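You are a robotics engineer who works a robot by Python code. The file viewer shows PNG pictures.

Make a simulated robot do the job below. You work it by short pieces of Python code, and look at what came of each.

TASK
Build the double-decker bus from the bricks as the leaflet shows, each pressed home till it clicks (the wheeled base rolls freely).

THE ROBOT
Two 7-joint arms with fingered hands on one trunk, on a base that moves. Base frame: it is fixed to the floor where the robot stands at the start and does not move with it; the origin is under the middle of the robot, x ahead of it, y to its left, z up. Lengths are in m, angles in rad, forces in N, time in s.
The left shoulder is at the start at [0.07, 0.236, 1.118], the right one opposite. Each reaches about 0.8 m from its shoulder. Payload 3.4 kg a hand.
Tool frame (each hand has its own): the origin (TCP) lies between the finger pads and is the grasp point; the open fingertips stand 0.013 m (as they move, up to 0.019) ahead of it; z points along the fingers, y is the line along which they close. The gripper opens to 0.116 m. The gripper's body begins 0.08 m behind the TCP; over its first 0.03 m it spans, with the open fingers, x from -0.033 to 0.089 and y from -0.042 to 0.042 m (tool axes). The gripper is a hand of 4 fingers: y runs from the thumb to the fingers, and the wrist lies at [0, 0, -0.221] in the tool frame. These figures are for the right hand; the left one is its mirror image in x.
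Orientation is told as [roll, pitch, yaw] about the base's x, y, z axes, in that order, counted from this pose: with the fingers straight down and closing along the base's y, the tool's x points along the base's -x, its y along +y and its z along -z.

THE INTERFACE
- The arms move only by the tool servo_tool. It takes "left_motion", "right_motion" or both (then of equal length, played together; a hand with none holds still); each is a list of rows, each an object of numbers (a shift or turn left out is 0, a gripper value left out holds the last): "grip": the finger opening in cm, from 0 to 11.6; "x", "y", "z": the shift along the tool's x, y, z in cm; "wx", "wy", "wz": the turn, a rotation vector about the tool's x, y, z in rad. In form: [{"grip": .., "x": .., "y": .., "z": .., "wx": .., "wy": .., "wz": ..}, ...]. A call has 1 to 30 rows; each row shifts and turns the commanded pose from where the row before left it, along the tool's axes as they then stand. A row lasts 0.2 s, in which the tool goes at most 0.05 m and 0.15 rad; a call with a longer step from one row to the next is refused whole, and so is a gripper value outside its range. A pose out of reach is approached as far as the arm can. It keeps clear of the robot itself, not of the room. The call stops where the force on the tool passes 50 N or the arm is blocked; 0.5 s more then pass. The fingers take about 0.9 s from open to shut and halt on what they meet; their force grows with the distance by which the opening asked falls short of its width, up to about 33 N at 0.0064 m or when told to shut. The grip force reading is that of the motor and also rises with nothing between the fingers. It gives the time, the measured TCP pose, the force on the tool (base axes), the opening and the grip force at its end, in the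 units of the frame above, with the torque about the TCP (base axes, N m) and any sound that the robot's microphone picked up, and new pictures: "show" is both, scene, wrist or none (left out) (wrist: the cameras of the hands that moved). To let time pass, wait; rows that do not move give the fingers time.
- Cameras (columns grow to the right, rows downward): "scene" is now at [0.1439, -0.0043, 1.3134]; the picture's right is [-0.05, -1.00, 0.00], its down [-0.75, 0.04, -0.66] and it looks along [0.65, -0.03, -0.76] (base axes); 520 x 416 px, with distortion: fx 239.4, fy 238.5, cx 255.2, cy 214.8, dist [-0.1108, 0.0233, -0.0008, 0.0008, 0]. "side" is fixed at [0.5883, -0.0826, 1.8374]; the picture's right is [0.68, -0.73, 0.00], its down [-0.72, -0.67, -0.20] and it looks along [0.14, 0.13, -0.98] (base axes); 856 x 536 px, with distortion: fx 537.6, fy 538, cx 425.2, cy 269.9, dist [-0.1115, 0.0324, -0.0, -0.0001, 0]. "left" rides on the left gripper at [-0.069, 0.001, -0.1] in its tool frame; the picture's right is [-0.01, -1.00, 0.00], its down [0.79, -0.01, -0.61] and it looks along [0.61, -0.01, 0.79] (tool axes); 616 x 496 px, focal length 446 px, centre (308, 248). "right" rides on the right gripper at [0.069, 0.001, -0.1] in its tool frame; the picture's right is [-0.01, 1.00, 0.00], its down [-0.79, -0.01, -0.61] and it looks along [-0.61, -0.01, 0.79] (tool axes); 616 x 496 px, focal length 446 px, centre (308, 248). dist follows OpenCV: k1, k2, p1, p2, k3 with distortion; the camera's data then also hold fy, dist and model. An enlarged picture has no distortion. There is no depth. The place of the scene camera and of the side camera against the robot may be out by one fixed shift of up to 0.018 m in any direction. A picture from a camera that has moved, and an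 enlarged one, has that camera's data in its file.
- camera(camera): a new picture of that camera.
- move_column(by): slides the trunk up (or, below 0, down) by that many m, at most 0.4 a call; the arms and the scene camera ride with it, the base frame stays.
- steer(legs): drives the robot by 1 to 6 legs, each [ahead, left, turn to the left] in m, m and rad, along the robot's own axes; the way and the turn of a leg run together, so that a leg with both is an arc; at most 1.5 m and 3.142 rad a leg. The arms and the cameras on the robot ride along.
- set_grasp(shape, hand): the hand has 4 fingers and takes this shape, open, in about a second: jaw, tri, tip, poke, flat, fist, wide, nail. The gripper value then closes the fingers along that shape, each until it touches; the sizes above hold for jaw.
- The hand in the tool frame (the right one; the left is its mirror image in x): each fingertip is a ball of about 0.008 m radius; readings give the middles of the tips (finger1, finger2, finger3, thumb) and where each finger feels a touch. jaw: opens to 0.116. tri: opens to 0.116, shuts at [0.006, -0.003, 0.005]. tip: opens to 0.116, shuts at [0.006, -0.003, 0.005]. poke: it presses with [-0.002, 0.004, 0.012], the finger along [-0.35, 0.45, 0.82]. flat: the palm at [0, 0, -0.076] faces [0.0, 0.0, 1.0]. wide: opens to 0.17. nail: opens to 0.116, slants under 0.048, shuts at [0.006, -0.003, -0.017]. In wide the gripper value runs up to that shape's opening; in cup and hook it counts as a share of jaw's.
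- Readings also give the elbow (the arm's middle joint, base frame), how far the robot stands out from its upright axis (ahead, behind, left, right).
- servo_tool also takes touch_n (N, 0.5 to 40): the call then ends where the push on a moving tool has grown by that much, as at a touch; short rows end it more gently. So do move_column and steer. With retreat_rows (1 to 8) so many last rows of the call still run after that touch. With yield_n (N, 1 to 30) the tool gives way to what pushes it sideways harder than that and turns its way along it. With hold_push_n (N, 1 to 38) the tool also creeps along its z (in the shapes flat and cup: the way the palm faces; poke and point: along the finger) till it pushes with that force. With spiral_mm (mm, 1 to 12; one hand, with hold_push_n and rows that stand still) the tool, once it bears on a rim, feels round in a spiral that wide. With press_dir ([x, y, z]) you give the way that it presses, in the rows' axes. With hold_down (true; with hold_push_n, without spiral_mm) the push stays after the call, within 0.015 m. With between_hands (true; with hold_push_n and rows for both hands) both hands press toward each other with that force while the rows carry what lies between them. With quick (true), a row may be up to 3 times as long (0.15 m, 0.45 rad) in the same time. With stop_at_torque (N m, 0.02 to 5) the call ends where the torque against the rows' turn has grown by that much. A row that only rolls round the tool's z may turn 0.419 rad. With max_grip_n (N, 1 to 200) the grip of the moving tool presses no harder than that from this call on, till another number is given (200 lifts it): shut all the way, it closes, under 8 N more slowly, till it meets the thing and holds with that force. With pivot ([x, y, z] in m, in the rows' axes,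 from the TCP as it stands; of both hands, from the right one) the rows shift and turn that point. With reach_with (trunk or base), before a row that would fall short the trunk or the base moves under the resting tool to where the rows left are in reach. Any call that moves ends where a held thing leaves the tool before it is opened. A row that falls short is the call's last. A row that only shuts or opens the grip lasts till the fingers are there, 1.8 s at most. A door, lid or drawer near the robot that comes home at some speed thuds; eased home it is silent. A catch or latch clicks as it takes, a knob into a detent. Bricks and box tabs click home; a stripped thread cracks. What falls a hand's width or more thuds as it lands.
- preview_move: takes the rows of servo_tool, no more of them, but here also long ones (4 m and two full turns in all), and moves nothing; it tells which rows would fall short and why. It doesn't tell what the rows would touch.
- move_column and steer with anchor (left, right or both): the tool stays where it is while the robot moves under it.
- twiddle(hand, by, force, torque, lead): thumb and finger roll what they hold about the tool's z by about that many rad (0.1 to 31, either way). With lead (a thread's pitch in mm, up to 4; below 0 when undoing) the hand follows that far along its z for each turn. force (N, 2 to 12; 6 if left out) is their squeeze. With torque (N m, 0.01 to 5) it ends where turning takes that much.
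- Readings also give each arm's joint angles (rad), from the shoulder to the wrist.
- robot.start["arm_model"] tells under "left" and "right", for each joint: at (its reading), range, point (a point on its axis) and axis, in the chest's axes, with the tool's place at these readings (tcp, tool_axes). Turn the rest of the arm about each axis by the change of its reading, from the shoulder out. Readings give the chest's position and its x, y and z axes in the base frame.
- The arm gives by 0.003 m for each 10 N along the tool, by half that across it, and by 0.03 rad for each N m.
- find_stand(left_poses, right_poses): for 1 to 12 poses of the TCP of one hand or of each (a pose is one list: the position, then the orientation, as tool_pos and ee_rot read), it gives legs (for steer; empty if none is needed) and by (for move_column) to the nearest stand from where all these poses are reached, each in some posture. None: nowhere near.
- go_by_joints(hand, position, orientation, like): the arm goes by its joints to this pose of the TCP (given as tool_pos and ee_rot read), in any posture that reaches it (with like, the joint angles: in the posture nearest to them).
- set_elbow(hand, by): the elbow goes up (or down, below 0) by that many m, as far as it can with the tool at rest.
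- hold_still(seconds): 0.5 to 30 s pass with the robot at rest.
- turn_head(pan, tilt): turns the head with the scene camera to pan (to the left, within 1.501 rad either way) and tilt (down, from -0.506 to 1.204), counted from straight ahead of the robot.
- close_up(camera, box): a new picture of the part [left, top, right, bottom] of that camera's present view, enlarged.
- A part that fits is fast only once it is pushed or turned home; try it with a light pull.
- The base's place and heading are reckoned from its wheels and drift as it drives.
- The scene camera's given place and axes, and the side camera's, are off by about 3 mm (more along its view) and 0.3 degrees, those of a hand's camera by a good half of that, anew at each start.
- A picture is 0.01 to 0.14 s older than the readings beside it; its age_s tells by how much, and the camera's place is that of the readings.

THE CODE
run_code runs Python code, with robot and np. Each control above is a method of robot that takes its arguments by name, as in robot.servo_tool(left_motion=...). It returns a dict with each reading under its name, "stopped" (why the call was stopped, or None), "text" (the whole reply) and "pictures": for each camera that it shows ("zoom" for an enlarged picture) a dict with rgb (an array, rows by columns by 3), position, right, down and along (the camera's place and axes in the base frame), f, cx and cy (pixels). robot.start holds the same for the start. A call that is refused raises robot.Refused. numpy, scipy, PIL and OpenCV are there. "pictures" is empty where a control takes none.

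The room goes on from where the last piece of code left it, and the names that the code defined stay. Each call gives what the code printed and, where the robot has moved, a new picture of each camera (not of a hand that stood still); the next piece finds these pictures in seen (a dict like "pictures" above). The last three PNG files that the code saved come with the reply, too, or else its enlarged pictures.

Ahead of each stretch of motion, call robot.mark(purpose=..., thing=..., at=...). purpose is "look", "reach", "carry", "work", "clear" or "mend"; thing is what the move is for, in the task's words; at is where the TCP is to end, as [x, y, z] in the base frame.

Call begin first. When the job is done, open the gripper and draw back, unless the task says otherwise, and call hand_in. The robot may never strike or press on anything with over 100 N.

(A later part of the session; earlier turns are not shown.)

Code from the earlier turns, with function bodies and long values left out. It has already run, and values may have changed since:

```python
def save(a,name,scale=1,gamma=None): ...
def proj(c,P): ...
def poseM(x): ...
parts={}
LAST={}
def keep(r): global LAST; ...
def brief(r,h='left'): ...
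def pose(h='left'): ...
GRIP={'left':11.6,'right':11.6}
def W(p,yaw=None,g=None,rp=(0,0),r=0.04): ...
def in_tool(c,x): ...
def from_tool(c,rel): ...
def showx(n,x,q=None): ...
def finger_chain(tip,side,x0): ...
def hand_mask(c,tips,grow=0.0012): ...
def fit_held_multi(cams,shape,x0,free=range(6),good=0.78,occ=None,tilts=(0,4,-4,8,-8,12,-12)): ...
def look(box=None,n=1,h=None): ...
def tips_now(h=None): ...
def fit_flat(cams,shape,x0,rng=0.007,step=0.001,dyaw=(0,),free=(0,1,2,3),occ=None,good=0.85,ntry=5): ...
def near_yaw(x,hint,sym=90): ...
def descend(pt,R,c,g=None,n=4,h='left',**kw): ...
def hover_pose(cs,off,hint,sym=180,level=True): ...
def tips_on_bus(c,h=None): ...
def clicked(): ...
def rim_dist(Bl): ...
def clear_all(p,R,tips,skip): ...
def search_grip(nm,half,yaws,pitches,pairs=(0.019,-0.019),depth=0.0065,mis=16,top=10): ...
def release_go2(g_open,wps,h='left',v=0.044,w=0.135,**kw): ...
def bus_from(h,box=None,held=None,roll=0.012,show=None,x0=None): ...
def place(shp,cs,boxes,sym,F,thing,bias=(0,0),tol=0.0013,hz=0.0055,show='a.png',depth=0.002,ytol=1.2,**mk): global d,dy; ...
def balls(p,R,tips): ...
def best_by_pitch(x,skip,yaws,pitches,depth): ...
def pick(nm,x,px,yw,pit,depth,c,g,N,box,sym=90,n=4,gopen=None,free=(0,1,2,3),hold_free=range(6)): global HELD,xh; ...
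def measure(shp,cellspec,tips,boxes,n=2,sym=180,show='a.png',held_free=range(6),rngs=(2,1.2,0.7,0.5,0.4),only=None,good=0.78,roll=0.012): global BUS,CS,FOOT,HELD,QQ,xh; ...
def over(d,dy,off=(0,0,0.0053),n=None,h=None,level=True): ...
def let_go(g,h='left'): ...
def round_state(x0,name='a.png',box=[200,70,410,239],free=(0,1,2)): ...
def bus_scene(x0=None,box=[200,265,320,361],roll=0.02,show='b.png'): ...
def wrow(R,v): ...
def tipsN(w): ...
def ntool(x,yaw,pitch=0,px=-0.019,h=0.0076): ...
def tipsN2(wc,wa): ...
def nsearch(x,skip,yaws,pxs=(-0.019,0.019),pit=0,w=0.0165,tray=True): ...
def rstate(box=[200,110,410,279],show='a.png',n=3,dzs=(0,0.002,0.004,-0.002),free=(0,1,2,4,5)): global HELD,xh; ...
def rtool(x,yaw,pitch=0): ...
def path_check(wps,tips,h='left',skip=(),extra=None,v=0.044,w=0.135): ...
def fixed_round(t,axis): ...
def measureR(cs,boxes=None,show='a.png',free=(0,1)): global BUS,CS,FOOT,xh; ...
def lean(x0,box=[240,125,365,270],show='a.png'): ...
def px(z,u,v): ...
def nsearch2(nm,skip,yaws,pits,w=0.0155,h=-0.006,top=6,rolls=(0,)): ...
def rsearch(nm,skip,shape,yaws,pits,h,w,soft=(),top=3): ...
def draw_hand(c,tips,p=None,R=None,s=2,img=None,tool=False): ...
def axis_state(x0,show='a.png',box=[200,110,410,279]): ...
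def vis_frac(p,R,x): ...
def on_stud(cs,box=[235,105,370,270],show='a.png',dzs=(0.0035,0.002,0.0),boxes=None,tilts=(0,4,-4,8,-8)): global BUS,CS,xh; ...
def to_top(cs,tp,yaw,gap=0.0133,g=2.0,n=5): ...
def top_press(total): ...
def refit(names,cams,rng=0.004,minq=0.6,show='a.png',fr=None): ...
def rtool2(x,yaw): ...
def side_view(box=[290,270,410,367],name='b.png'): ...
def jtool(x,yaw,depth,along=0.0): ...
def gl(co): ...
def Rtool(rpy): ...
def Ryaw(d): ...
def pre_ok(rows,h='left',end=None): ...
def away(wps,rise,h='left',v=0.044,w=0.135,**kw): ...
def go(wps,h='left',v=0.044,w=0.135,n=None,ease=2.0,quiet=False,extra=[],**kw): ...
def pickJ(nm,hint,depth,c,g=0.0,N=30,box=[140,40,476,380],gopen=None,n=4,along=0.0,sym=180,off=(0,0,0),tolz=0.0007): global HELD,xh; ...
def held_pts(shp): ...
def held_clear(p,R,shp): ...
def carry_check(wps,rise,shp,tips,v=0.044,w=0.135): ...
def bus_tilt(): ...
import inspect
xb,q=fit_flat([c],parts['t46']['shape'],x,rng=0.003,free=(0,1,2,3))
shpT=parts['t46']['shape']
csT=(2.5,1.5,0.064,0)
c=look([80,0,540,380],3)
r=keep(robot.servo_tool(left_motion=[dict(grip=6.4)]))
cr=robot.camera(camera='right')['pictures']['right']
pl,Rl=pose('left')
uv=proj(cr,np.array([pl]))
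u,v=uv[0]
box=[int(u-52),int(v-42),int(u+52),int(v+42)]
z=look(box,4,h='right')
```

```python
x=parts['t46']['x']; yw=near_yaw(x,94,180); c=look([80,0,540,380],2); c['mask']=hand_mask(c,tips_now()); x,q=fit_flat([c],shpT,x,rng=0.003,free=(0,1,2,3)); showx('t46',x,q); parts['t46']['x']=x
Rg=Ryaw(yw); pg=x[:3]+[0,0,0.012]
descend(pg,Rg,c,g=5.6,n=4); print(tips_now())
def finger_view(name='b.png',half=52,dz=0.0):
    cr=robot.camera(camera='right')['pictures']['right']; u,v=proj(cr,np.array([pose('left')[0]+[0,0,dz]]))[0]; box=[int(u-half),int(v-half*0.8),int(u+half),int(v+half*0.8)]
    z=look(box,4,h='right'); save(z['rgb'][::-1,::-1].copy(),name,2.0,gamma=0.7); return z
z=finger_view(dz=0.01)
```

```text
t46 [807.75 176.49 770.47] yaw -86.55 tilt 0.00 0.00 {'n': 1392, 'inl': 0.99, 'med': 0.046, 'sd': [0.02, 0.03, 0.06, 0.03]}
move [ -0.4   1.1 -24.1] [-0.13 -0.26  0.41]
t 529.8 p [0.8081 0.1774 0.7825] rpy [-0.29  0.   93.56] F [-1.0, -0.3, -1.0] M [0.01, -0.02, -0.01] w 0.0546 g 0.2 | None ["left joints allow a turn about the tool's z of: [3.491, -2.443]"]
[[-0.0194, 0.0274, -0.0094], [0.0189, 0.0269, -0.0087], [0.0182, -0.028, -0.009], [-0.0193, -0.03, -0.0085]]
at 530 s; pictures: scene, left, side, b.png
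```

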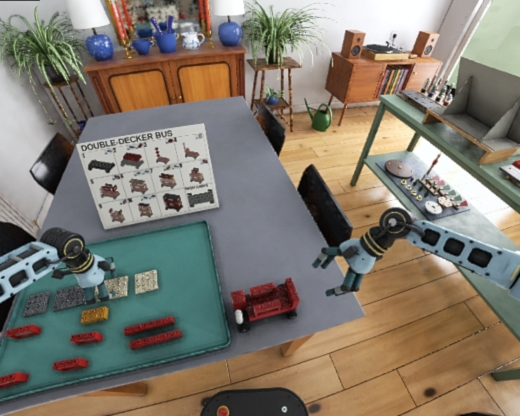

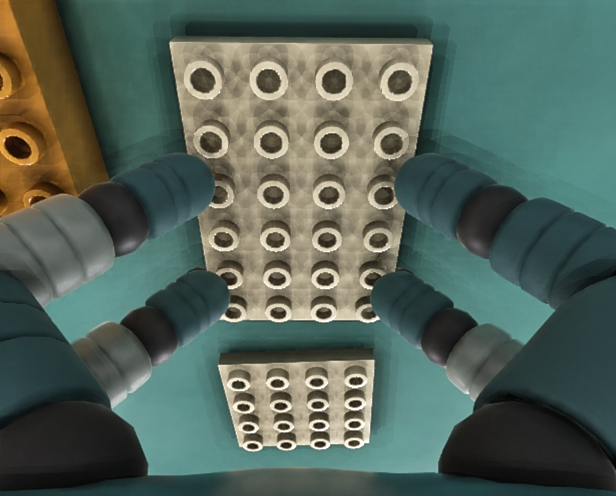

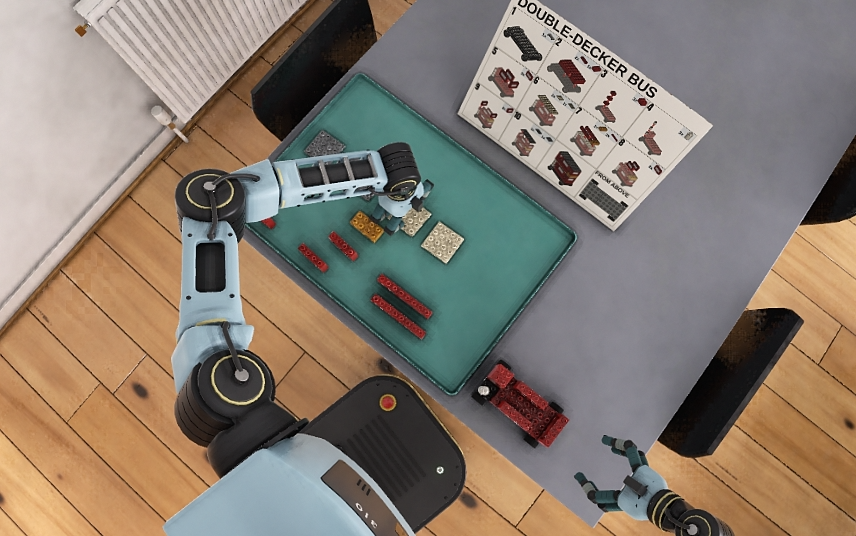

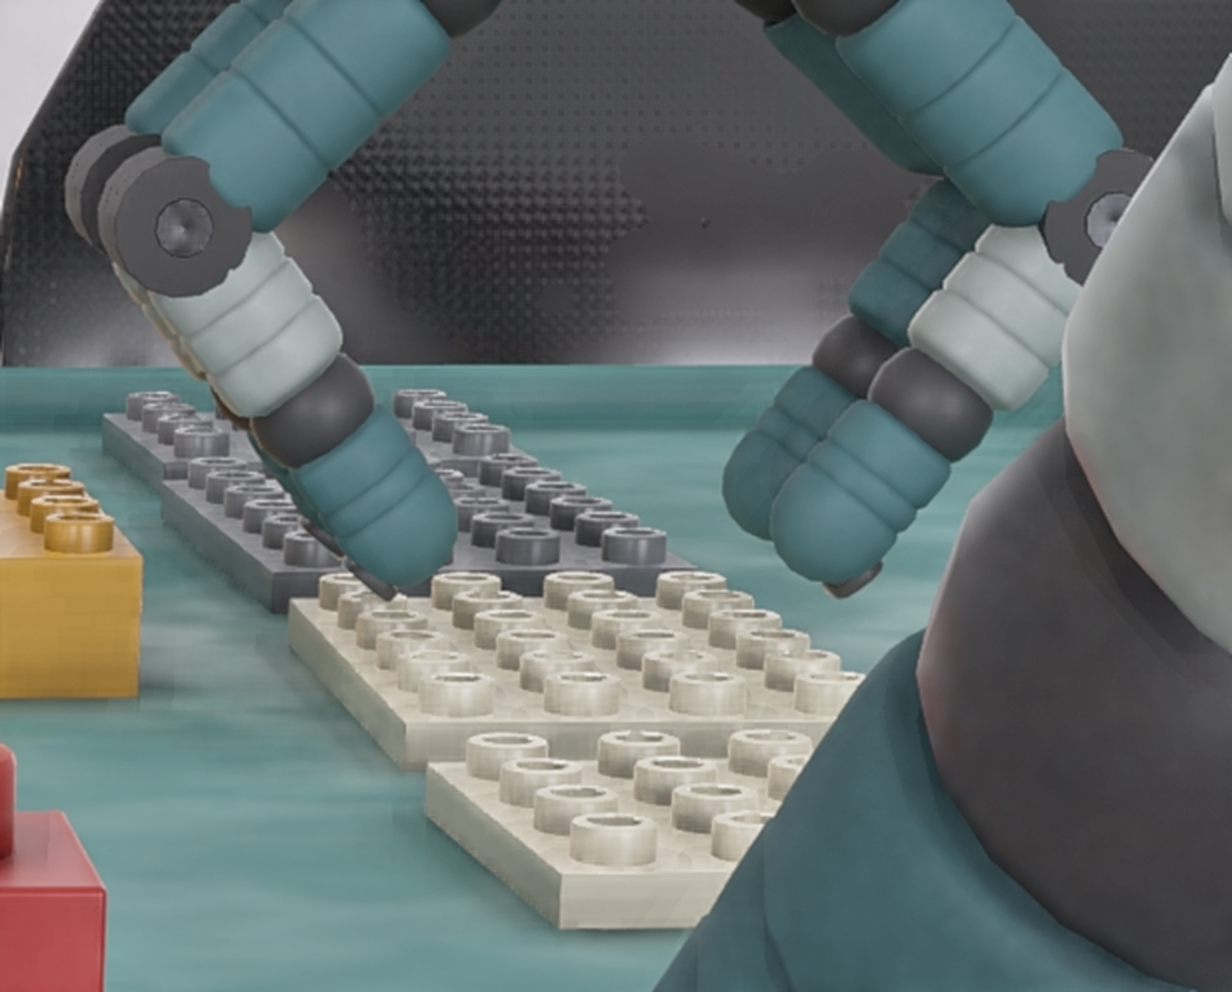

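```python
c=look([80,0,540,380],2); c['mask']=hand_mask(c,tips_now()); x,q=fit_flat([c],shpT,parts['t46']['x'],rng=0.003,free=(0,1,2,3)); showx('t46',x,q); parts['t46']['x']=x
def stool(x,yaw,along,h):
    """tool pose with TCP h above the plate's top, over the stud column 'along' from the middle"""
    return np.array(x[:3])+poseM(x)[0][:,0]*along+[0,0,h],Ryaw(yaw)
pg,Rg=stool(x,near_yaw(x,94,180),-0.008,0.0085)
descend(pg,Rg,c,g=5.8,n=3); r=keep(robot.servo_tool(left_motion=[dict(z=0.0)])) if abs(LAST['left_gripper_width']-0.058)>0.002 else LAST; print(tips_now(),LAST['left_gripper_width'])
c=look([80,0,540,380],2); c['mask']=hand_mask(c,tips_now()); x,q=fit_flat([c],shpT,x,rng=0.003,free=(0,1,2,3)); showx('t46',x,q); print((in_tool(c,x)[0]*1000).round(2))
z=finger_view(dz=0.005)
```

```text
t46 [808.64 176.62 770.39] yaw -86.63 tilt 0.00 0.00 {'n': 1161, 'inl': 0.99, 'med': 0.049, 'sd': [0.02, 0.03, 0.06, 0.03]}
move [-0.2  7.1 -3.3] [ 0.08  0.1  -0.03]
t 530.7 p [0.8083 0.1854 0.7804] rpy [-0.29  0.   93.56] F [-0.4, 1.3, -0.7] M [-0.01, 0.0, -0.01] w 0.0579 g 0.0 | None ["left joints allow a turn about the tool's z of: [3.491, -2.443]"]
[[-0.019, 0.037, -0.0074], [0.0192, 0.0368, -0.0075], [0.0188, -0.0371, -0.0064], [-0.0198, -0.0366, -0.009]] 0.0579
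t46 [808.96 176.89 770.23] yaw -86.68 tilt 0.00 0.00 {'n': 1384, 'inl': 0.99, 'med': 0.049, 'sd': [0.02, 0.04, 0.05, 0.03]}
[8.41 0.34 9.15]
at 531 s; pictures: scene, left, side, b.png
```

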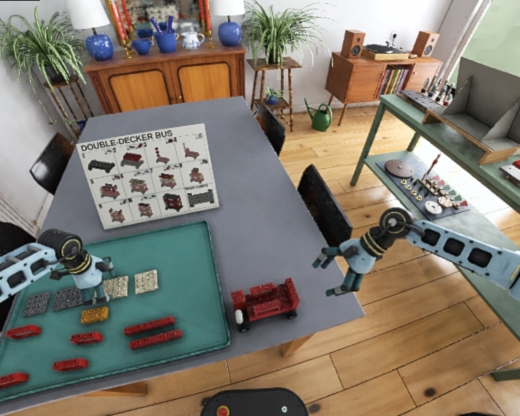

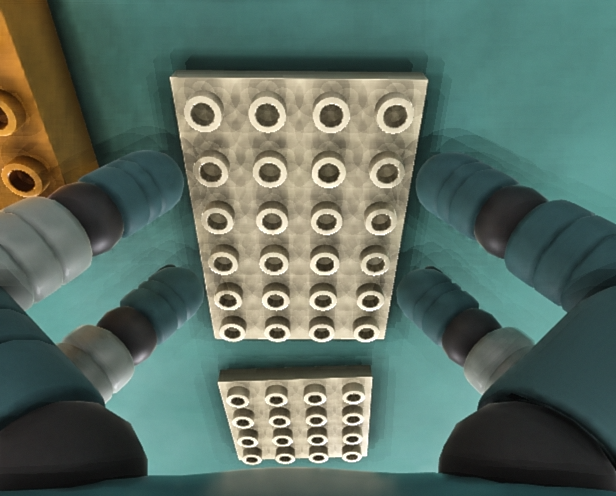

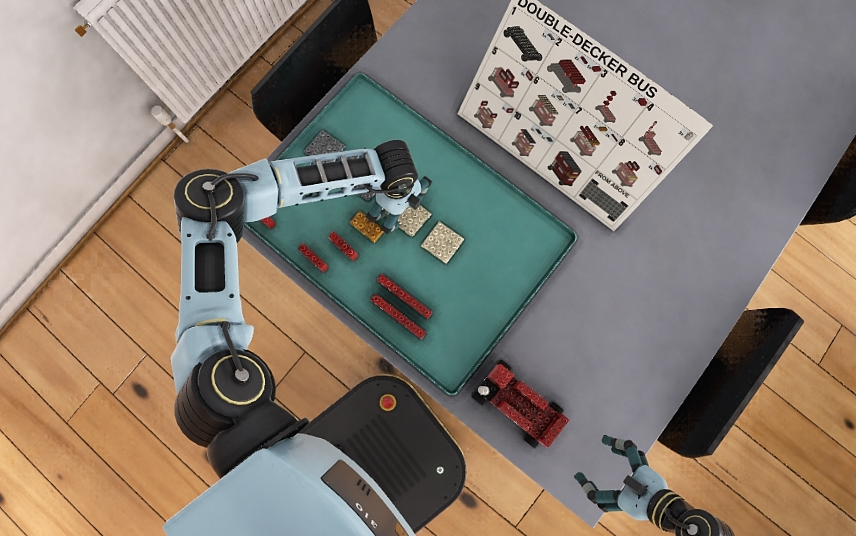

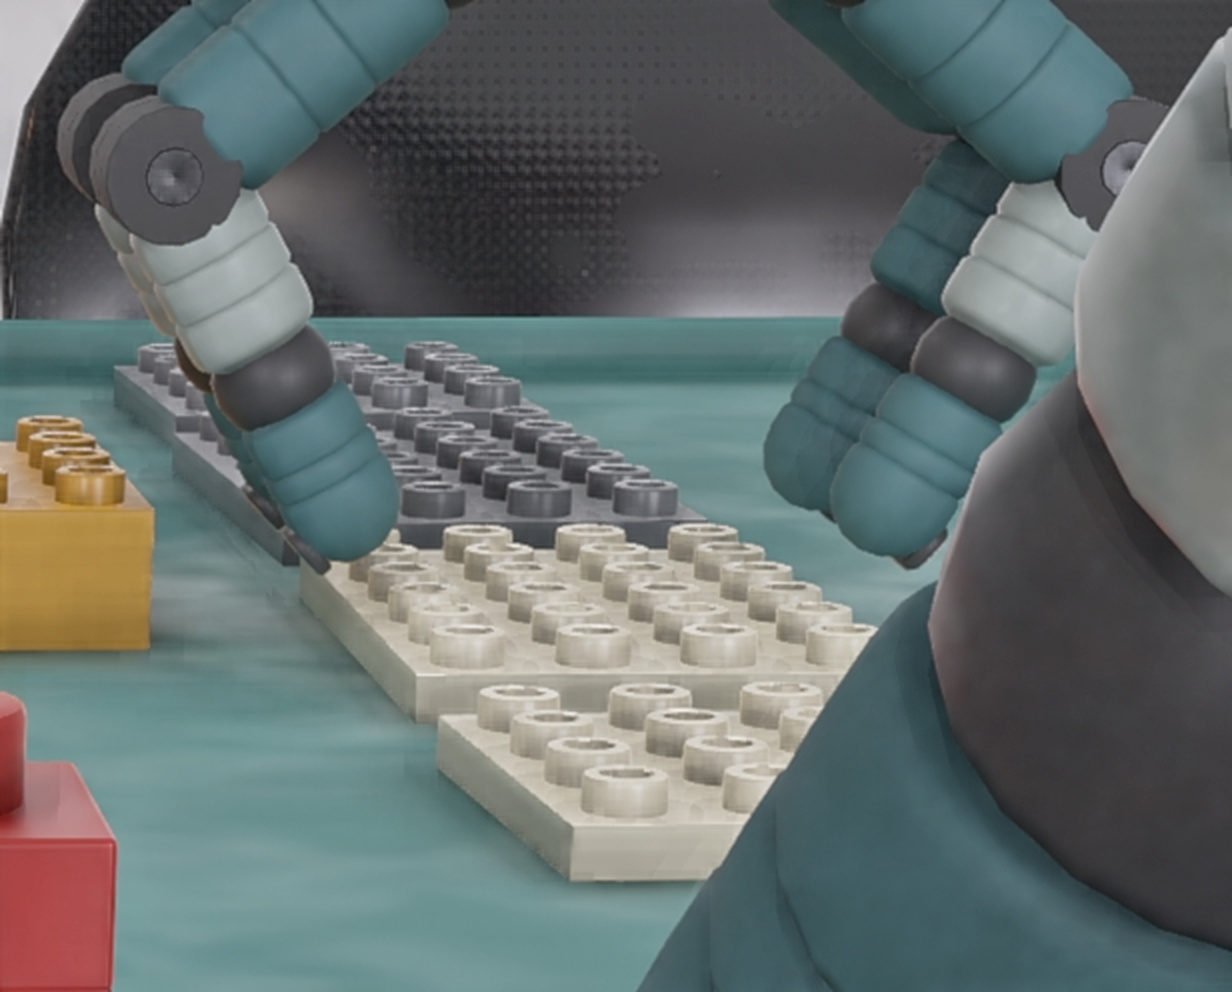

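```python
r=keep(robot.servo_tool(left_motion=[dict(grip=4.9),dict(z=0.4),dict(z=0.4),dict(z=0.0)])); GRIP['left']=4.9; brief(r); print(tips_now())
c=look([80,0,540,380],2); c['mask']=hand_mask(c,tips_now()); x,q=fit_flat([c],shpT,x,rng=0.003,free=(0,1,2,3)); showx('t46',x,q); print((in_tool(c,x)[0]*1000).round(2))
z=finger_view(dz=0.012)
```

```text
t 532.4 p [0.8082 0.1845 0.7726] rpy [-0.29  0.   93.56] F [-0.8, 0.4, -0.1] M [0.01, 0.02, 0.0] w 0.0492 g 0.0 | None ["left joints allow a turn about the tool's z of: [3.491, -2.443]"]
[[-0.0191, 0.0294, -0.0138], [0.0188, 0.0304, -0.013], [0.0186, -0.0286, -0.0121], [-0.0193, -0.0293, -0.0126]]
t46 [808.81 176.8  771.6 ] yaw -86.56 tilt 0.00 0.00 {'n': 1174, 'inl': 0.98, 'med': 0.054, 'sd': [0.02, 0.04, 0.05, 0.03]}
[ 7.68 -0.25  1.14]
at 532 s; pictures: scene, left, side, b.png
```

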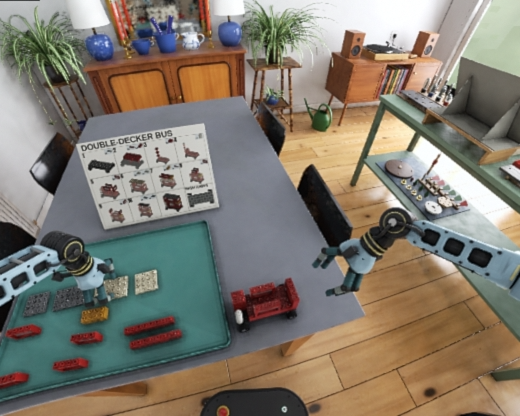

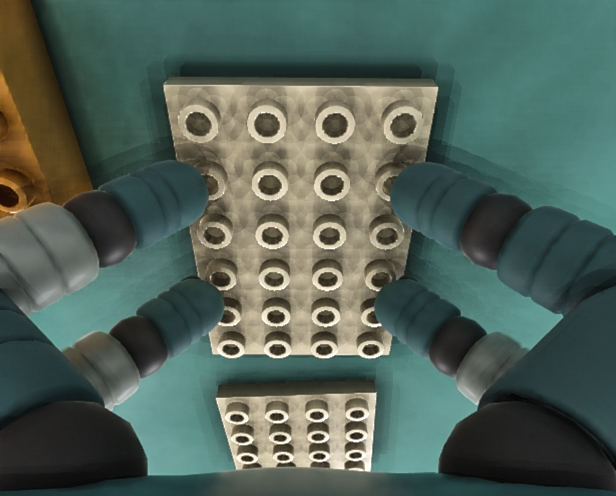

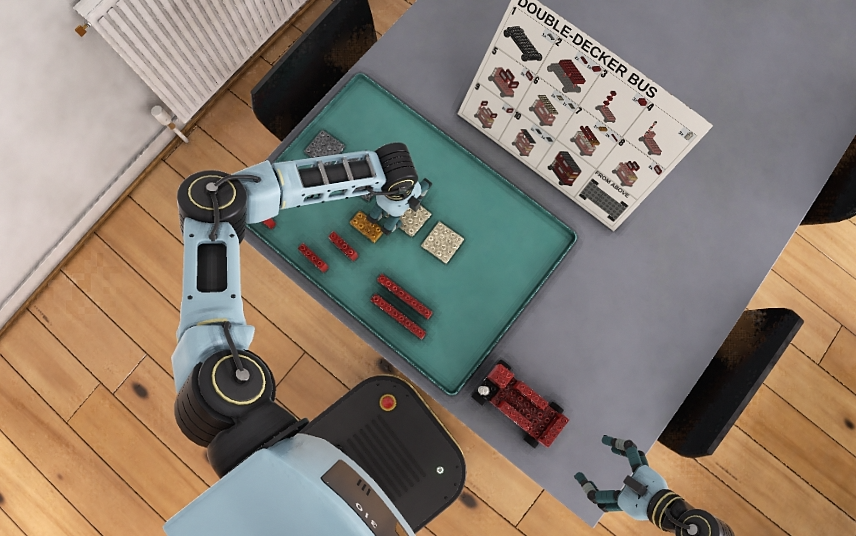

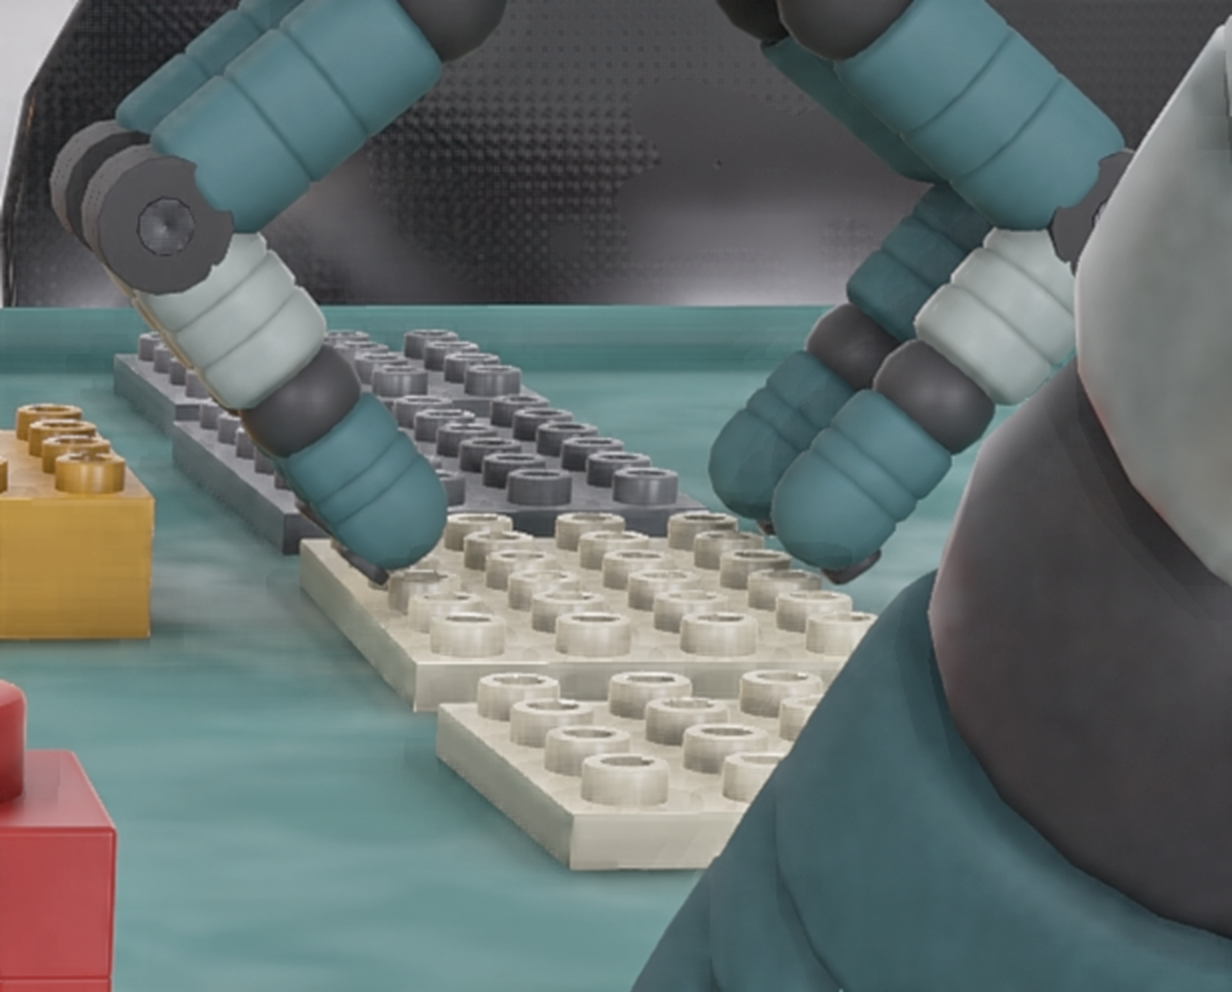

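```python
r=keep(robot.hold_still(seconds=0.5)); brief(r); print(tips_now())
```

```text
t 532.9 p [0.8082 0.1849 0.7726] rpy [-0.29  0.   93.56] F [0.3, 0.6, -0.1] M [0.0, 0.01, 0.03] w 0.049 g 0.0 | None ['left_mean force: [-0.28, 0.09, -0.07]']
[[-0.0191, 0.0294, -0.0138], [0.0188, 0.0304, -0.013], [0.0186, -0.0286, -0.0121], [-0.0193, -0.0293, -0.0126]]
at 533 s; pictures: scene, side
```

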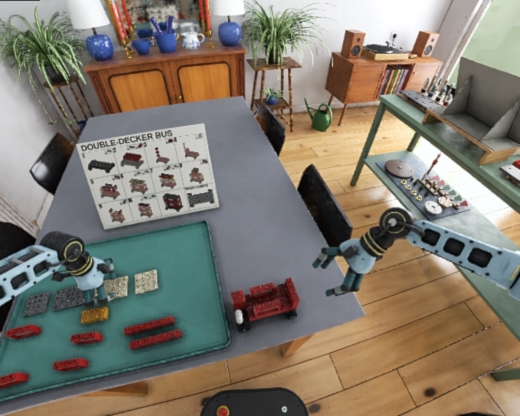

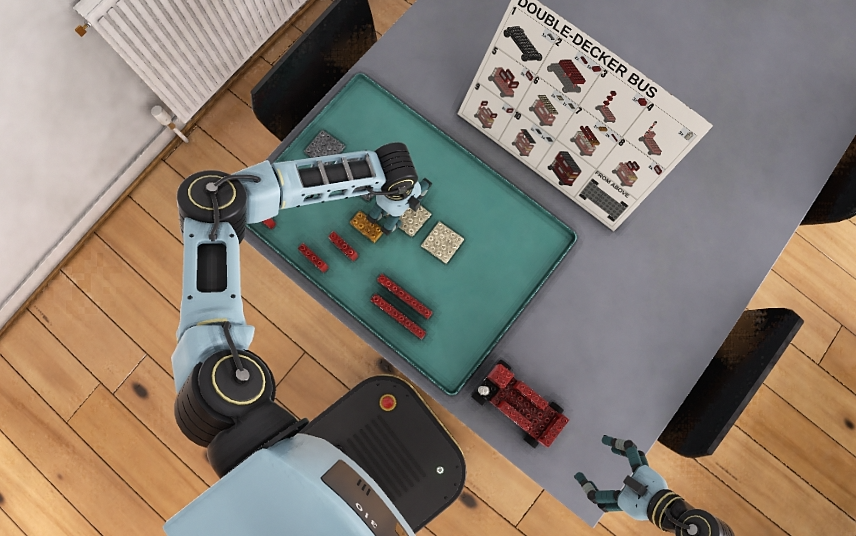

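```python
r=keep(robot.servo_tool(left_motion=[dict(grip=5.25),dict(z=0.2),dict(z=0.0)])); GRIP['left']=5.25; brief(r); print(tips_now())
c=look([80,0,540,380],2); c['mask']=hand_mask(c,tips_now()); x,q=fit_flat([c],shpT,x,rng=0.003,free=(0,1,2,3)); showx('t46',x,q); print((in_tool(c,x)[0]*1000).round(2))
z=finger_view(dz=0.012)
```

```text
t 533.9 p [0.8086 0.1853 0.7703] rpy [-0.29  0.   93.56] F [0.6, -0.7, 2.3] M [-0.03, -0.02, 0.02] w 0.0525 g 0.0 | None ['left_touch: [-, [0.018, 0.0278, -0.0049], [0.0185, -0.0279, -0.004], -]', "left joints allow a turn about the tool's z of: [3.491, -2.443]"]
[[-0.0192, 0.0321, -0.0114], [0.0184, 0.0318, -0.0109], [0.0192, -0.0317, -0.011], [-0.019, -0.0319, -0.0107]]
t46 [809.29 176.82 771.08] yaw -86.61 tilt 0.00 0.00 {'n': 1221, 'inl': 0.98, 'med': 0.052, 'sd': [0.02, 0.04, 0.05, 0.03]}
[ 8.31 -0.22  0.01]
at 534 s; pictures: scene, left, side, b.png
```

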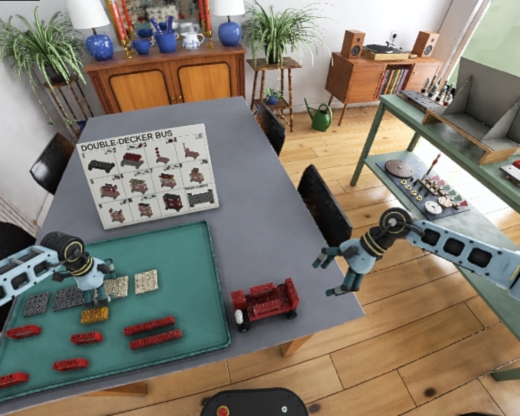

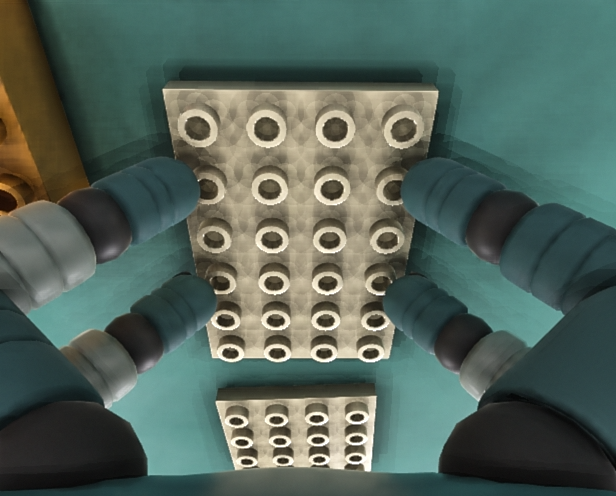

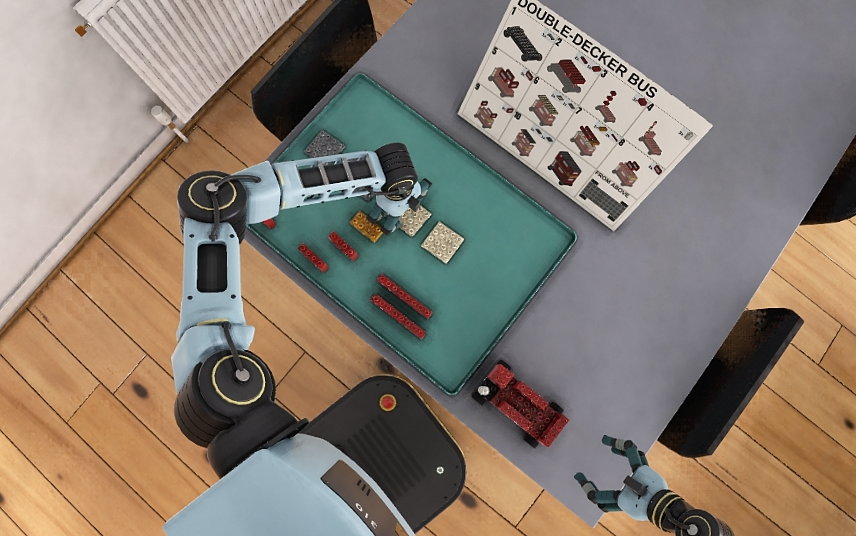

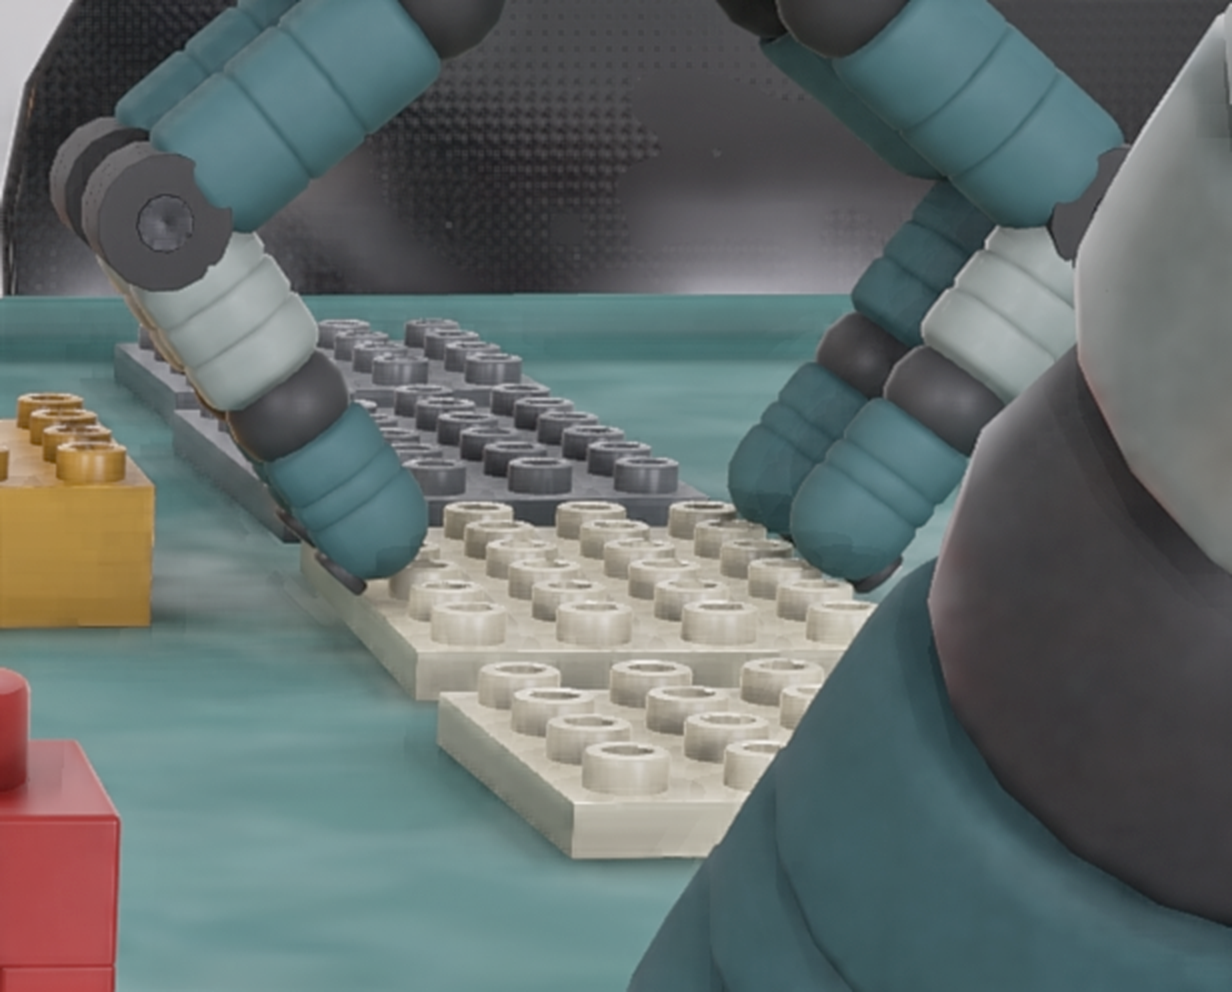

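```python
r=keep(robot.servo_tool(left_motion=[dict(z=0.1),dict(z=0.0),dict(grip=0.0),dict(z=0.0),dict(z=0.0)],max_grip_n=6,hold_push_n=4)); GRIP['left']=0; brief(r); print(tips_now())
c=look([80,0,540,380],2); c['mask']=hand_mask(c,tips_now()); xh,q=fit_held_multi([c],shpT,x); showx('t46',xh,q); HELD=in_tool(c,xh); print((HELD[0]*1000).round(2),HELD[1][:,2].round(3))
z=finger_view(dz=0.012)
```

```text
t 535.0 p [0.8084 0.1848 0.7703] rpy [-0.4   0.   93.56] F [-0.3, -0.4, 5.3] M [-0.02, 0.01, 0.03] w 0.0503 g 6.0 | None ['left_mean force: [-0.15, 0.38, 3.93]', 'left_touch: [[-0.0169, 0.0273, -0.0043], [0.0165, 0.028, -0.0047], [0.0168, -0.0283, -0.0031], [-0.015, -0.0286, -0.0025]]', "left joints allow a turn about the tool's z of: [3.491, -2.443]"]
[[-0.0196, 0.0286, -0.0115], [0.0194, 0.029, -0.0122], [0.0188, -0.0294, -0.0114], [-0.019, -0.029, -0.0115]]
t46 [809.33 176.7  770.99] yaw -86.65 tilt -0.17 0.16 {'n': 1135, 'inl': 0.97, 'med': 0.048, 'sd': [0.02, 0.05, 0.07, 0.04, 0.07, 0.1]}
[ 8.   -0.45  0.16] [-0.002 -0.008 -1.   ]
at 535 s; pictures: scene, side, b.png
```

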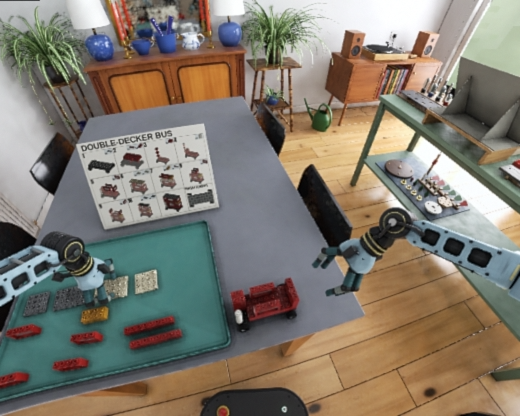

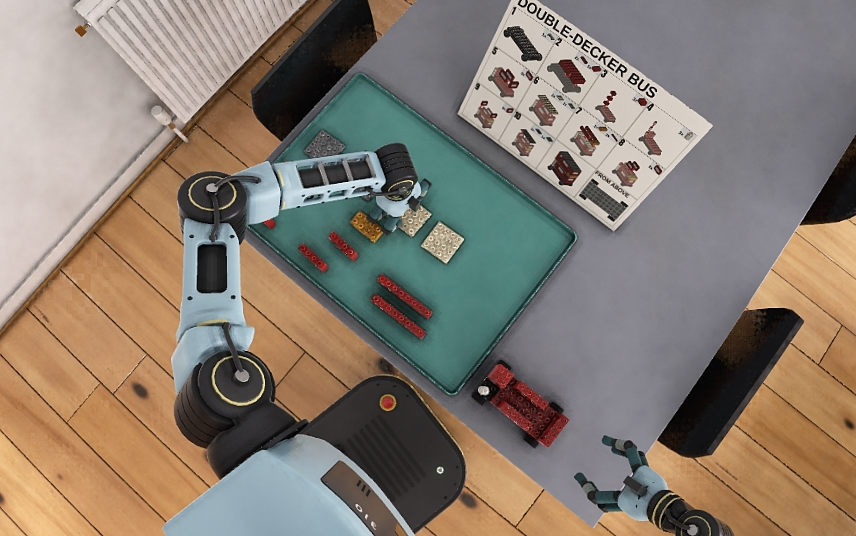

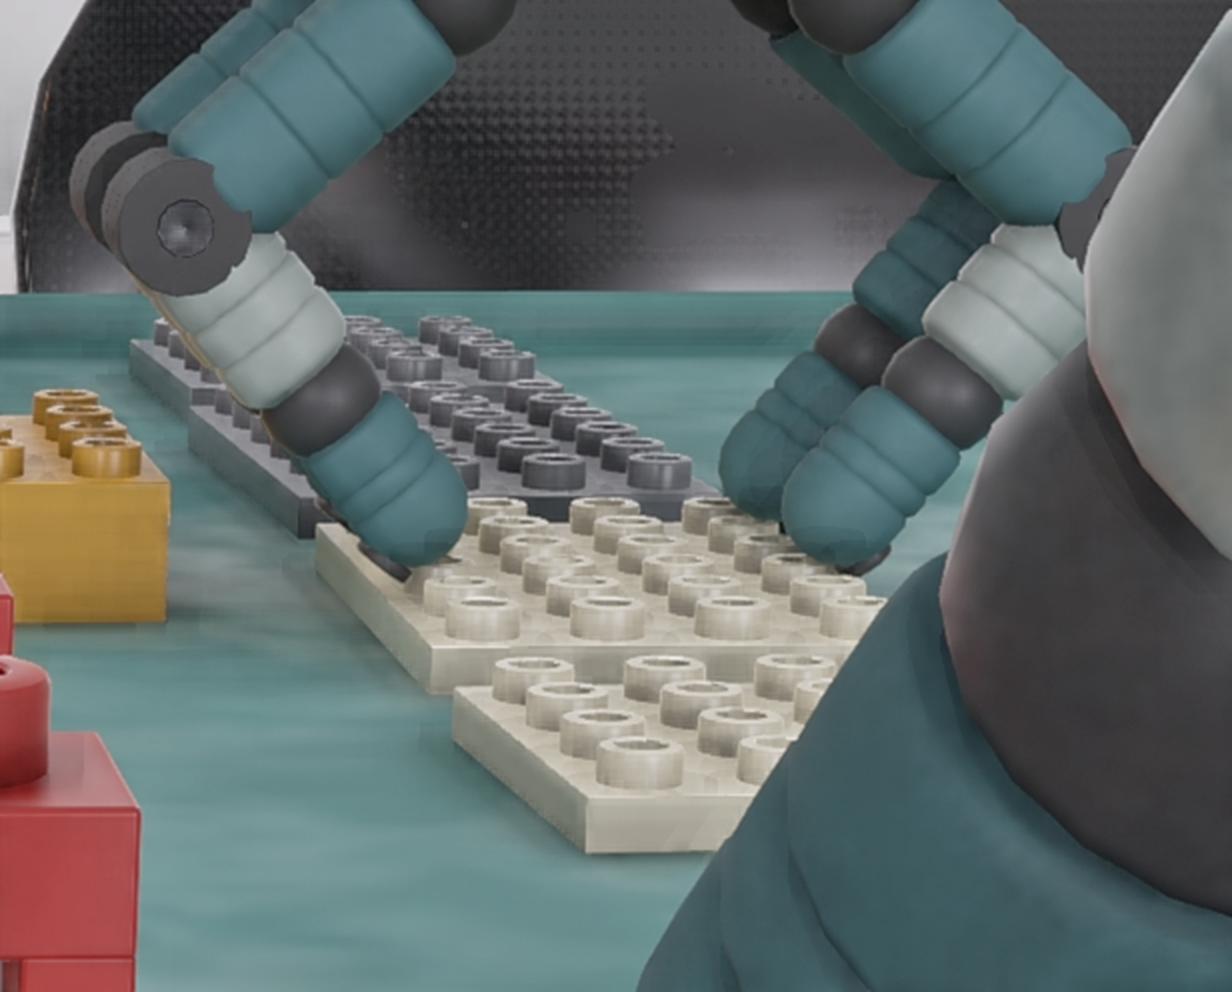

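```python
pt,e=hover_pose(csT,(0,0,0.012),94); print(pt,e)
robot.mark(purpose='carry',thing='tan 4x6 plate',at=list(map(float,pt)))
r=keep(robot.servo_tool(left_motion=[dict(z=-0.3),dict(z=-0.5),dict(z=-0.5)])); brief(r); print(tips_now())
c=look([80,0,540,380],2); c['mask']=hand_mask(c,tips_now())
xh,q=fit_held_multi([c],shpT,from_tool(c,HELD)); showx('held',xh,q); print('in hand',(in_tool(c,xh)[0]*1000).round(2),in_tool(c,xh)[1][:,2].round(3))
z=finger_view(dz=0.008)
```

```text
[ 0.67191368 -0.21491209  0.86818104] [-0.4689529  -0.13206931 93.5997434 ]
t 536.1 p [0.8088 0.1853 0.7816] rpy [-0.29  0.   93.56] F [-0.1, -0.5, 0.1] M [0.01, 0.03, -0.01] w 0.05 g 5.8 | None ['left_touch: [[-0.0162, 0.0276, -0.0047], [0.0171, 0.0281, -0.0031], [0.0176, -0.0292, -0.0026], [-0.0158, -0.0285, -0.0029]]', "left joints allow a turn about the tool's z of: [3.491, -2.443]"]
[[-0.0192, 0.0292, -0.0113], [0.0194, 0.029, -0.0122], [0.0188, -0.0294, -0.0114], [-0.019, -0.029, -0.0115]]
held [808.5  176.57 781.06] yaw -86.53 tilt -0.03 0.05 {'n': 1139, 'inl': 0.97, 'med': 0.043, 'sd': [0.02, 0.05, 0.06, 0.04, 0.06, 0.1]}
in hand [ 7.95 -0.18  0.14] [ 0.001 -0.004 -1.   ]
at 536 s; pictures: scene, left, side, b.png
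```

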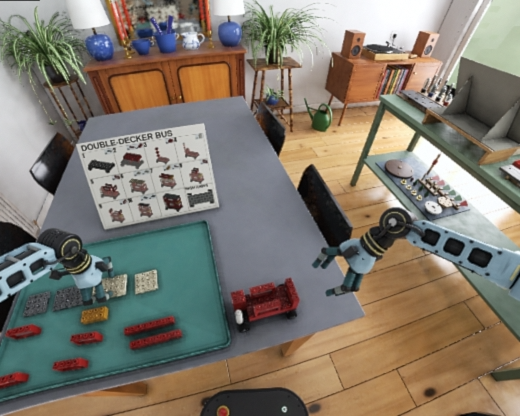

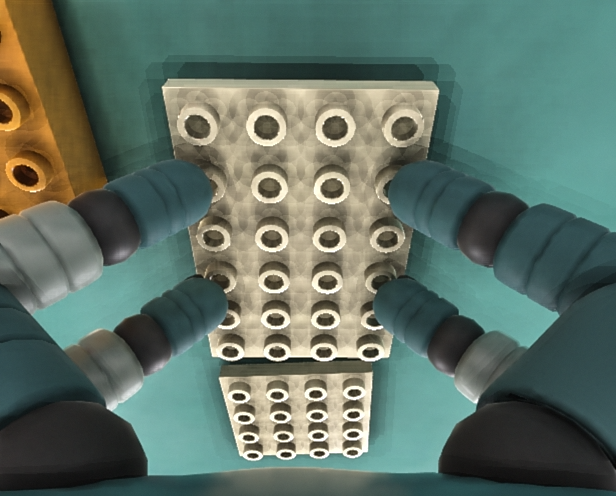

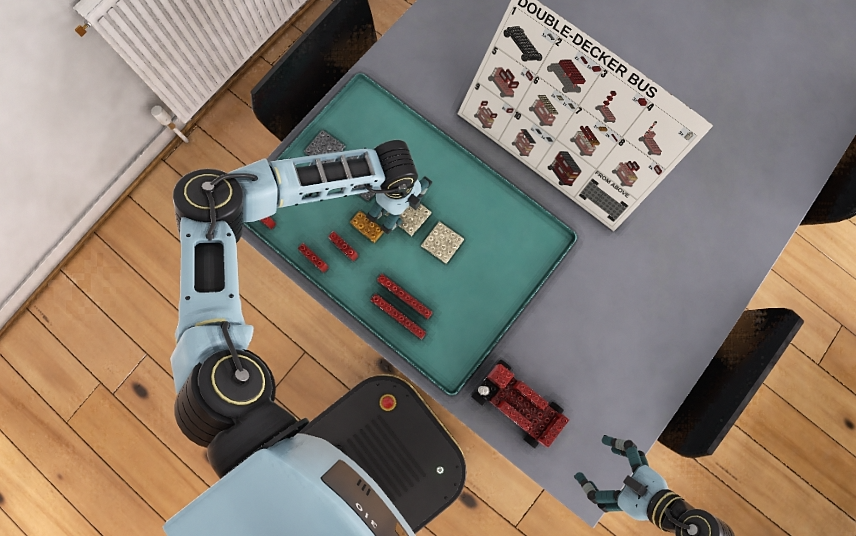

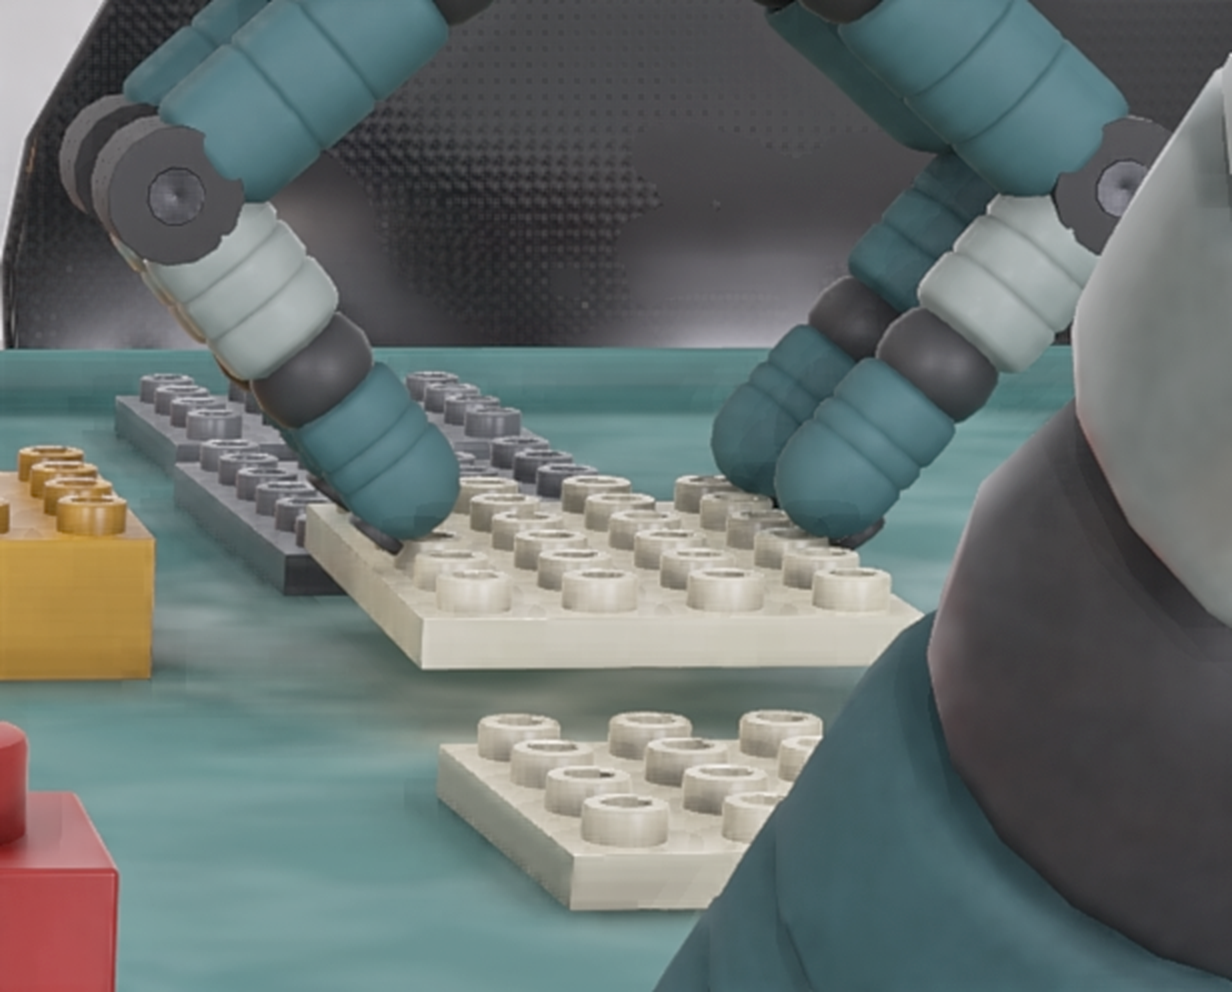

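```python
HELD=in_tool(c,xh); parts.pop('t46')
pt,e=hover_pose(csT,(0,0,0.012),94)
wps=[W([0.80,0.16,0.825],yaw=93.6,r=0.03),W([0.672,-0.09,0.880],yaw=e[2],r=0.06),W(pt,yaw=e[2],rp=e[:2])]
carry_check(wps,0.0,shpT,tips_now(),v=0.036)
go(wps,v=0.036); print(tips_now())
BXP=([0,0,616,470],[130,0,490,290],[130,200,490,470])
d,dy=measure(shpT,csT,tips_now(),BXP[1:])
z=side_view([190,170,440,372])
```

```text
rows 15 part [(7.9, 'bus10', 14), (12.8, 'bus6', 12), (22.8, 't44', 0), (24.7, 'y24', 1)] hand [(18.0, 'bus10', 14), (18.5, 'bus9', 13), (20.3, 'y24', 0), (21.4, 'bus6', 12)]
t 539.6 p [ 0.6707 -0.2079  0.8697] rpy [ 0.52 -0.46 93.51] F [0.7, 0.3, -0.3] M [0.02, -0.01, -0.02] w 0.0304 g 0.0 | stopped in row 15 (left hand): the held thing left the tool; the commanded pose is now the measured one ["left joints allow a turn about the tool's z of: [4.712, -1.571]", 'stopped in row 15 (left hand): the held thing left the tool; the commanded pose is now the measured one']
   err mm [-1.49  7.04  1.56] rows 15
[[-0.0194, 0.0213, -0.0168], [0.0196, 0.0191, -0.0173], [0.0192, -0.0218, -0.0174], [-0.0193, -0.0249, -0.0169]]
held [ 671.34 -215.55  869.53] yaw -86.92 tilt -3.02 0.18 {'n': 965, 'inl': 0.57, 'med': 0.121, 'sd': [0.05, 0.13, 0.18, 0.11, 0.16, 0.28]}
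bus  [ 674.62 -255.31  789.42] yaw -86.60 tilt 0.00 0.00 {'n': 307, 'inl': 0.61, 'med': 0.141, 'sd': [0.07, 0.14, 0.11, 0.05]}
FOOT off along/across/up [-7.55 -0.95 16.12] yaw -0.32 in hand [ 6.89 -0.25 -1.19]
at 540 s; pictures: scene, left, side, a.png, b.png
```

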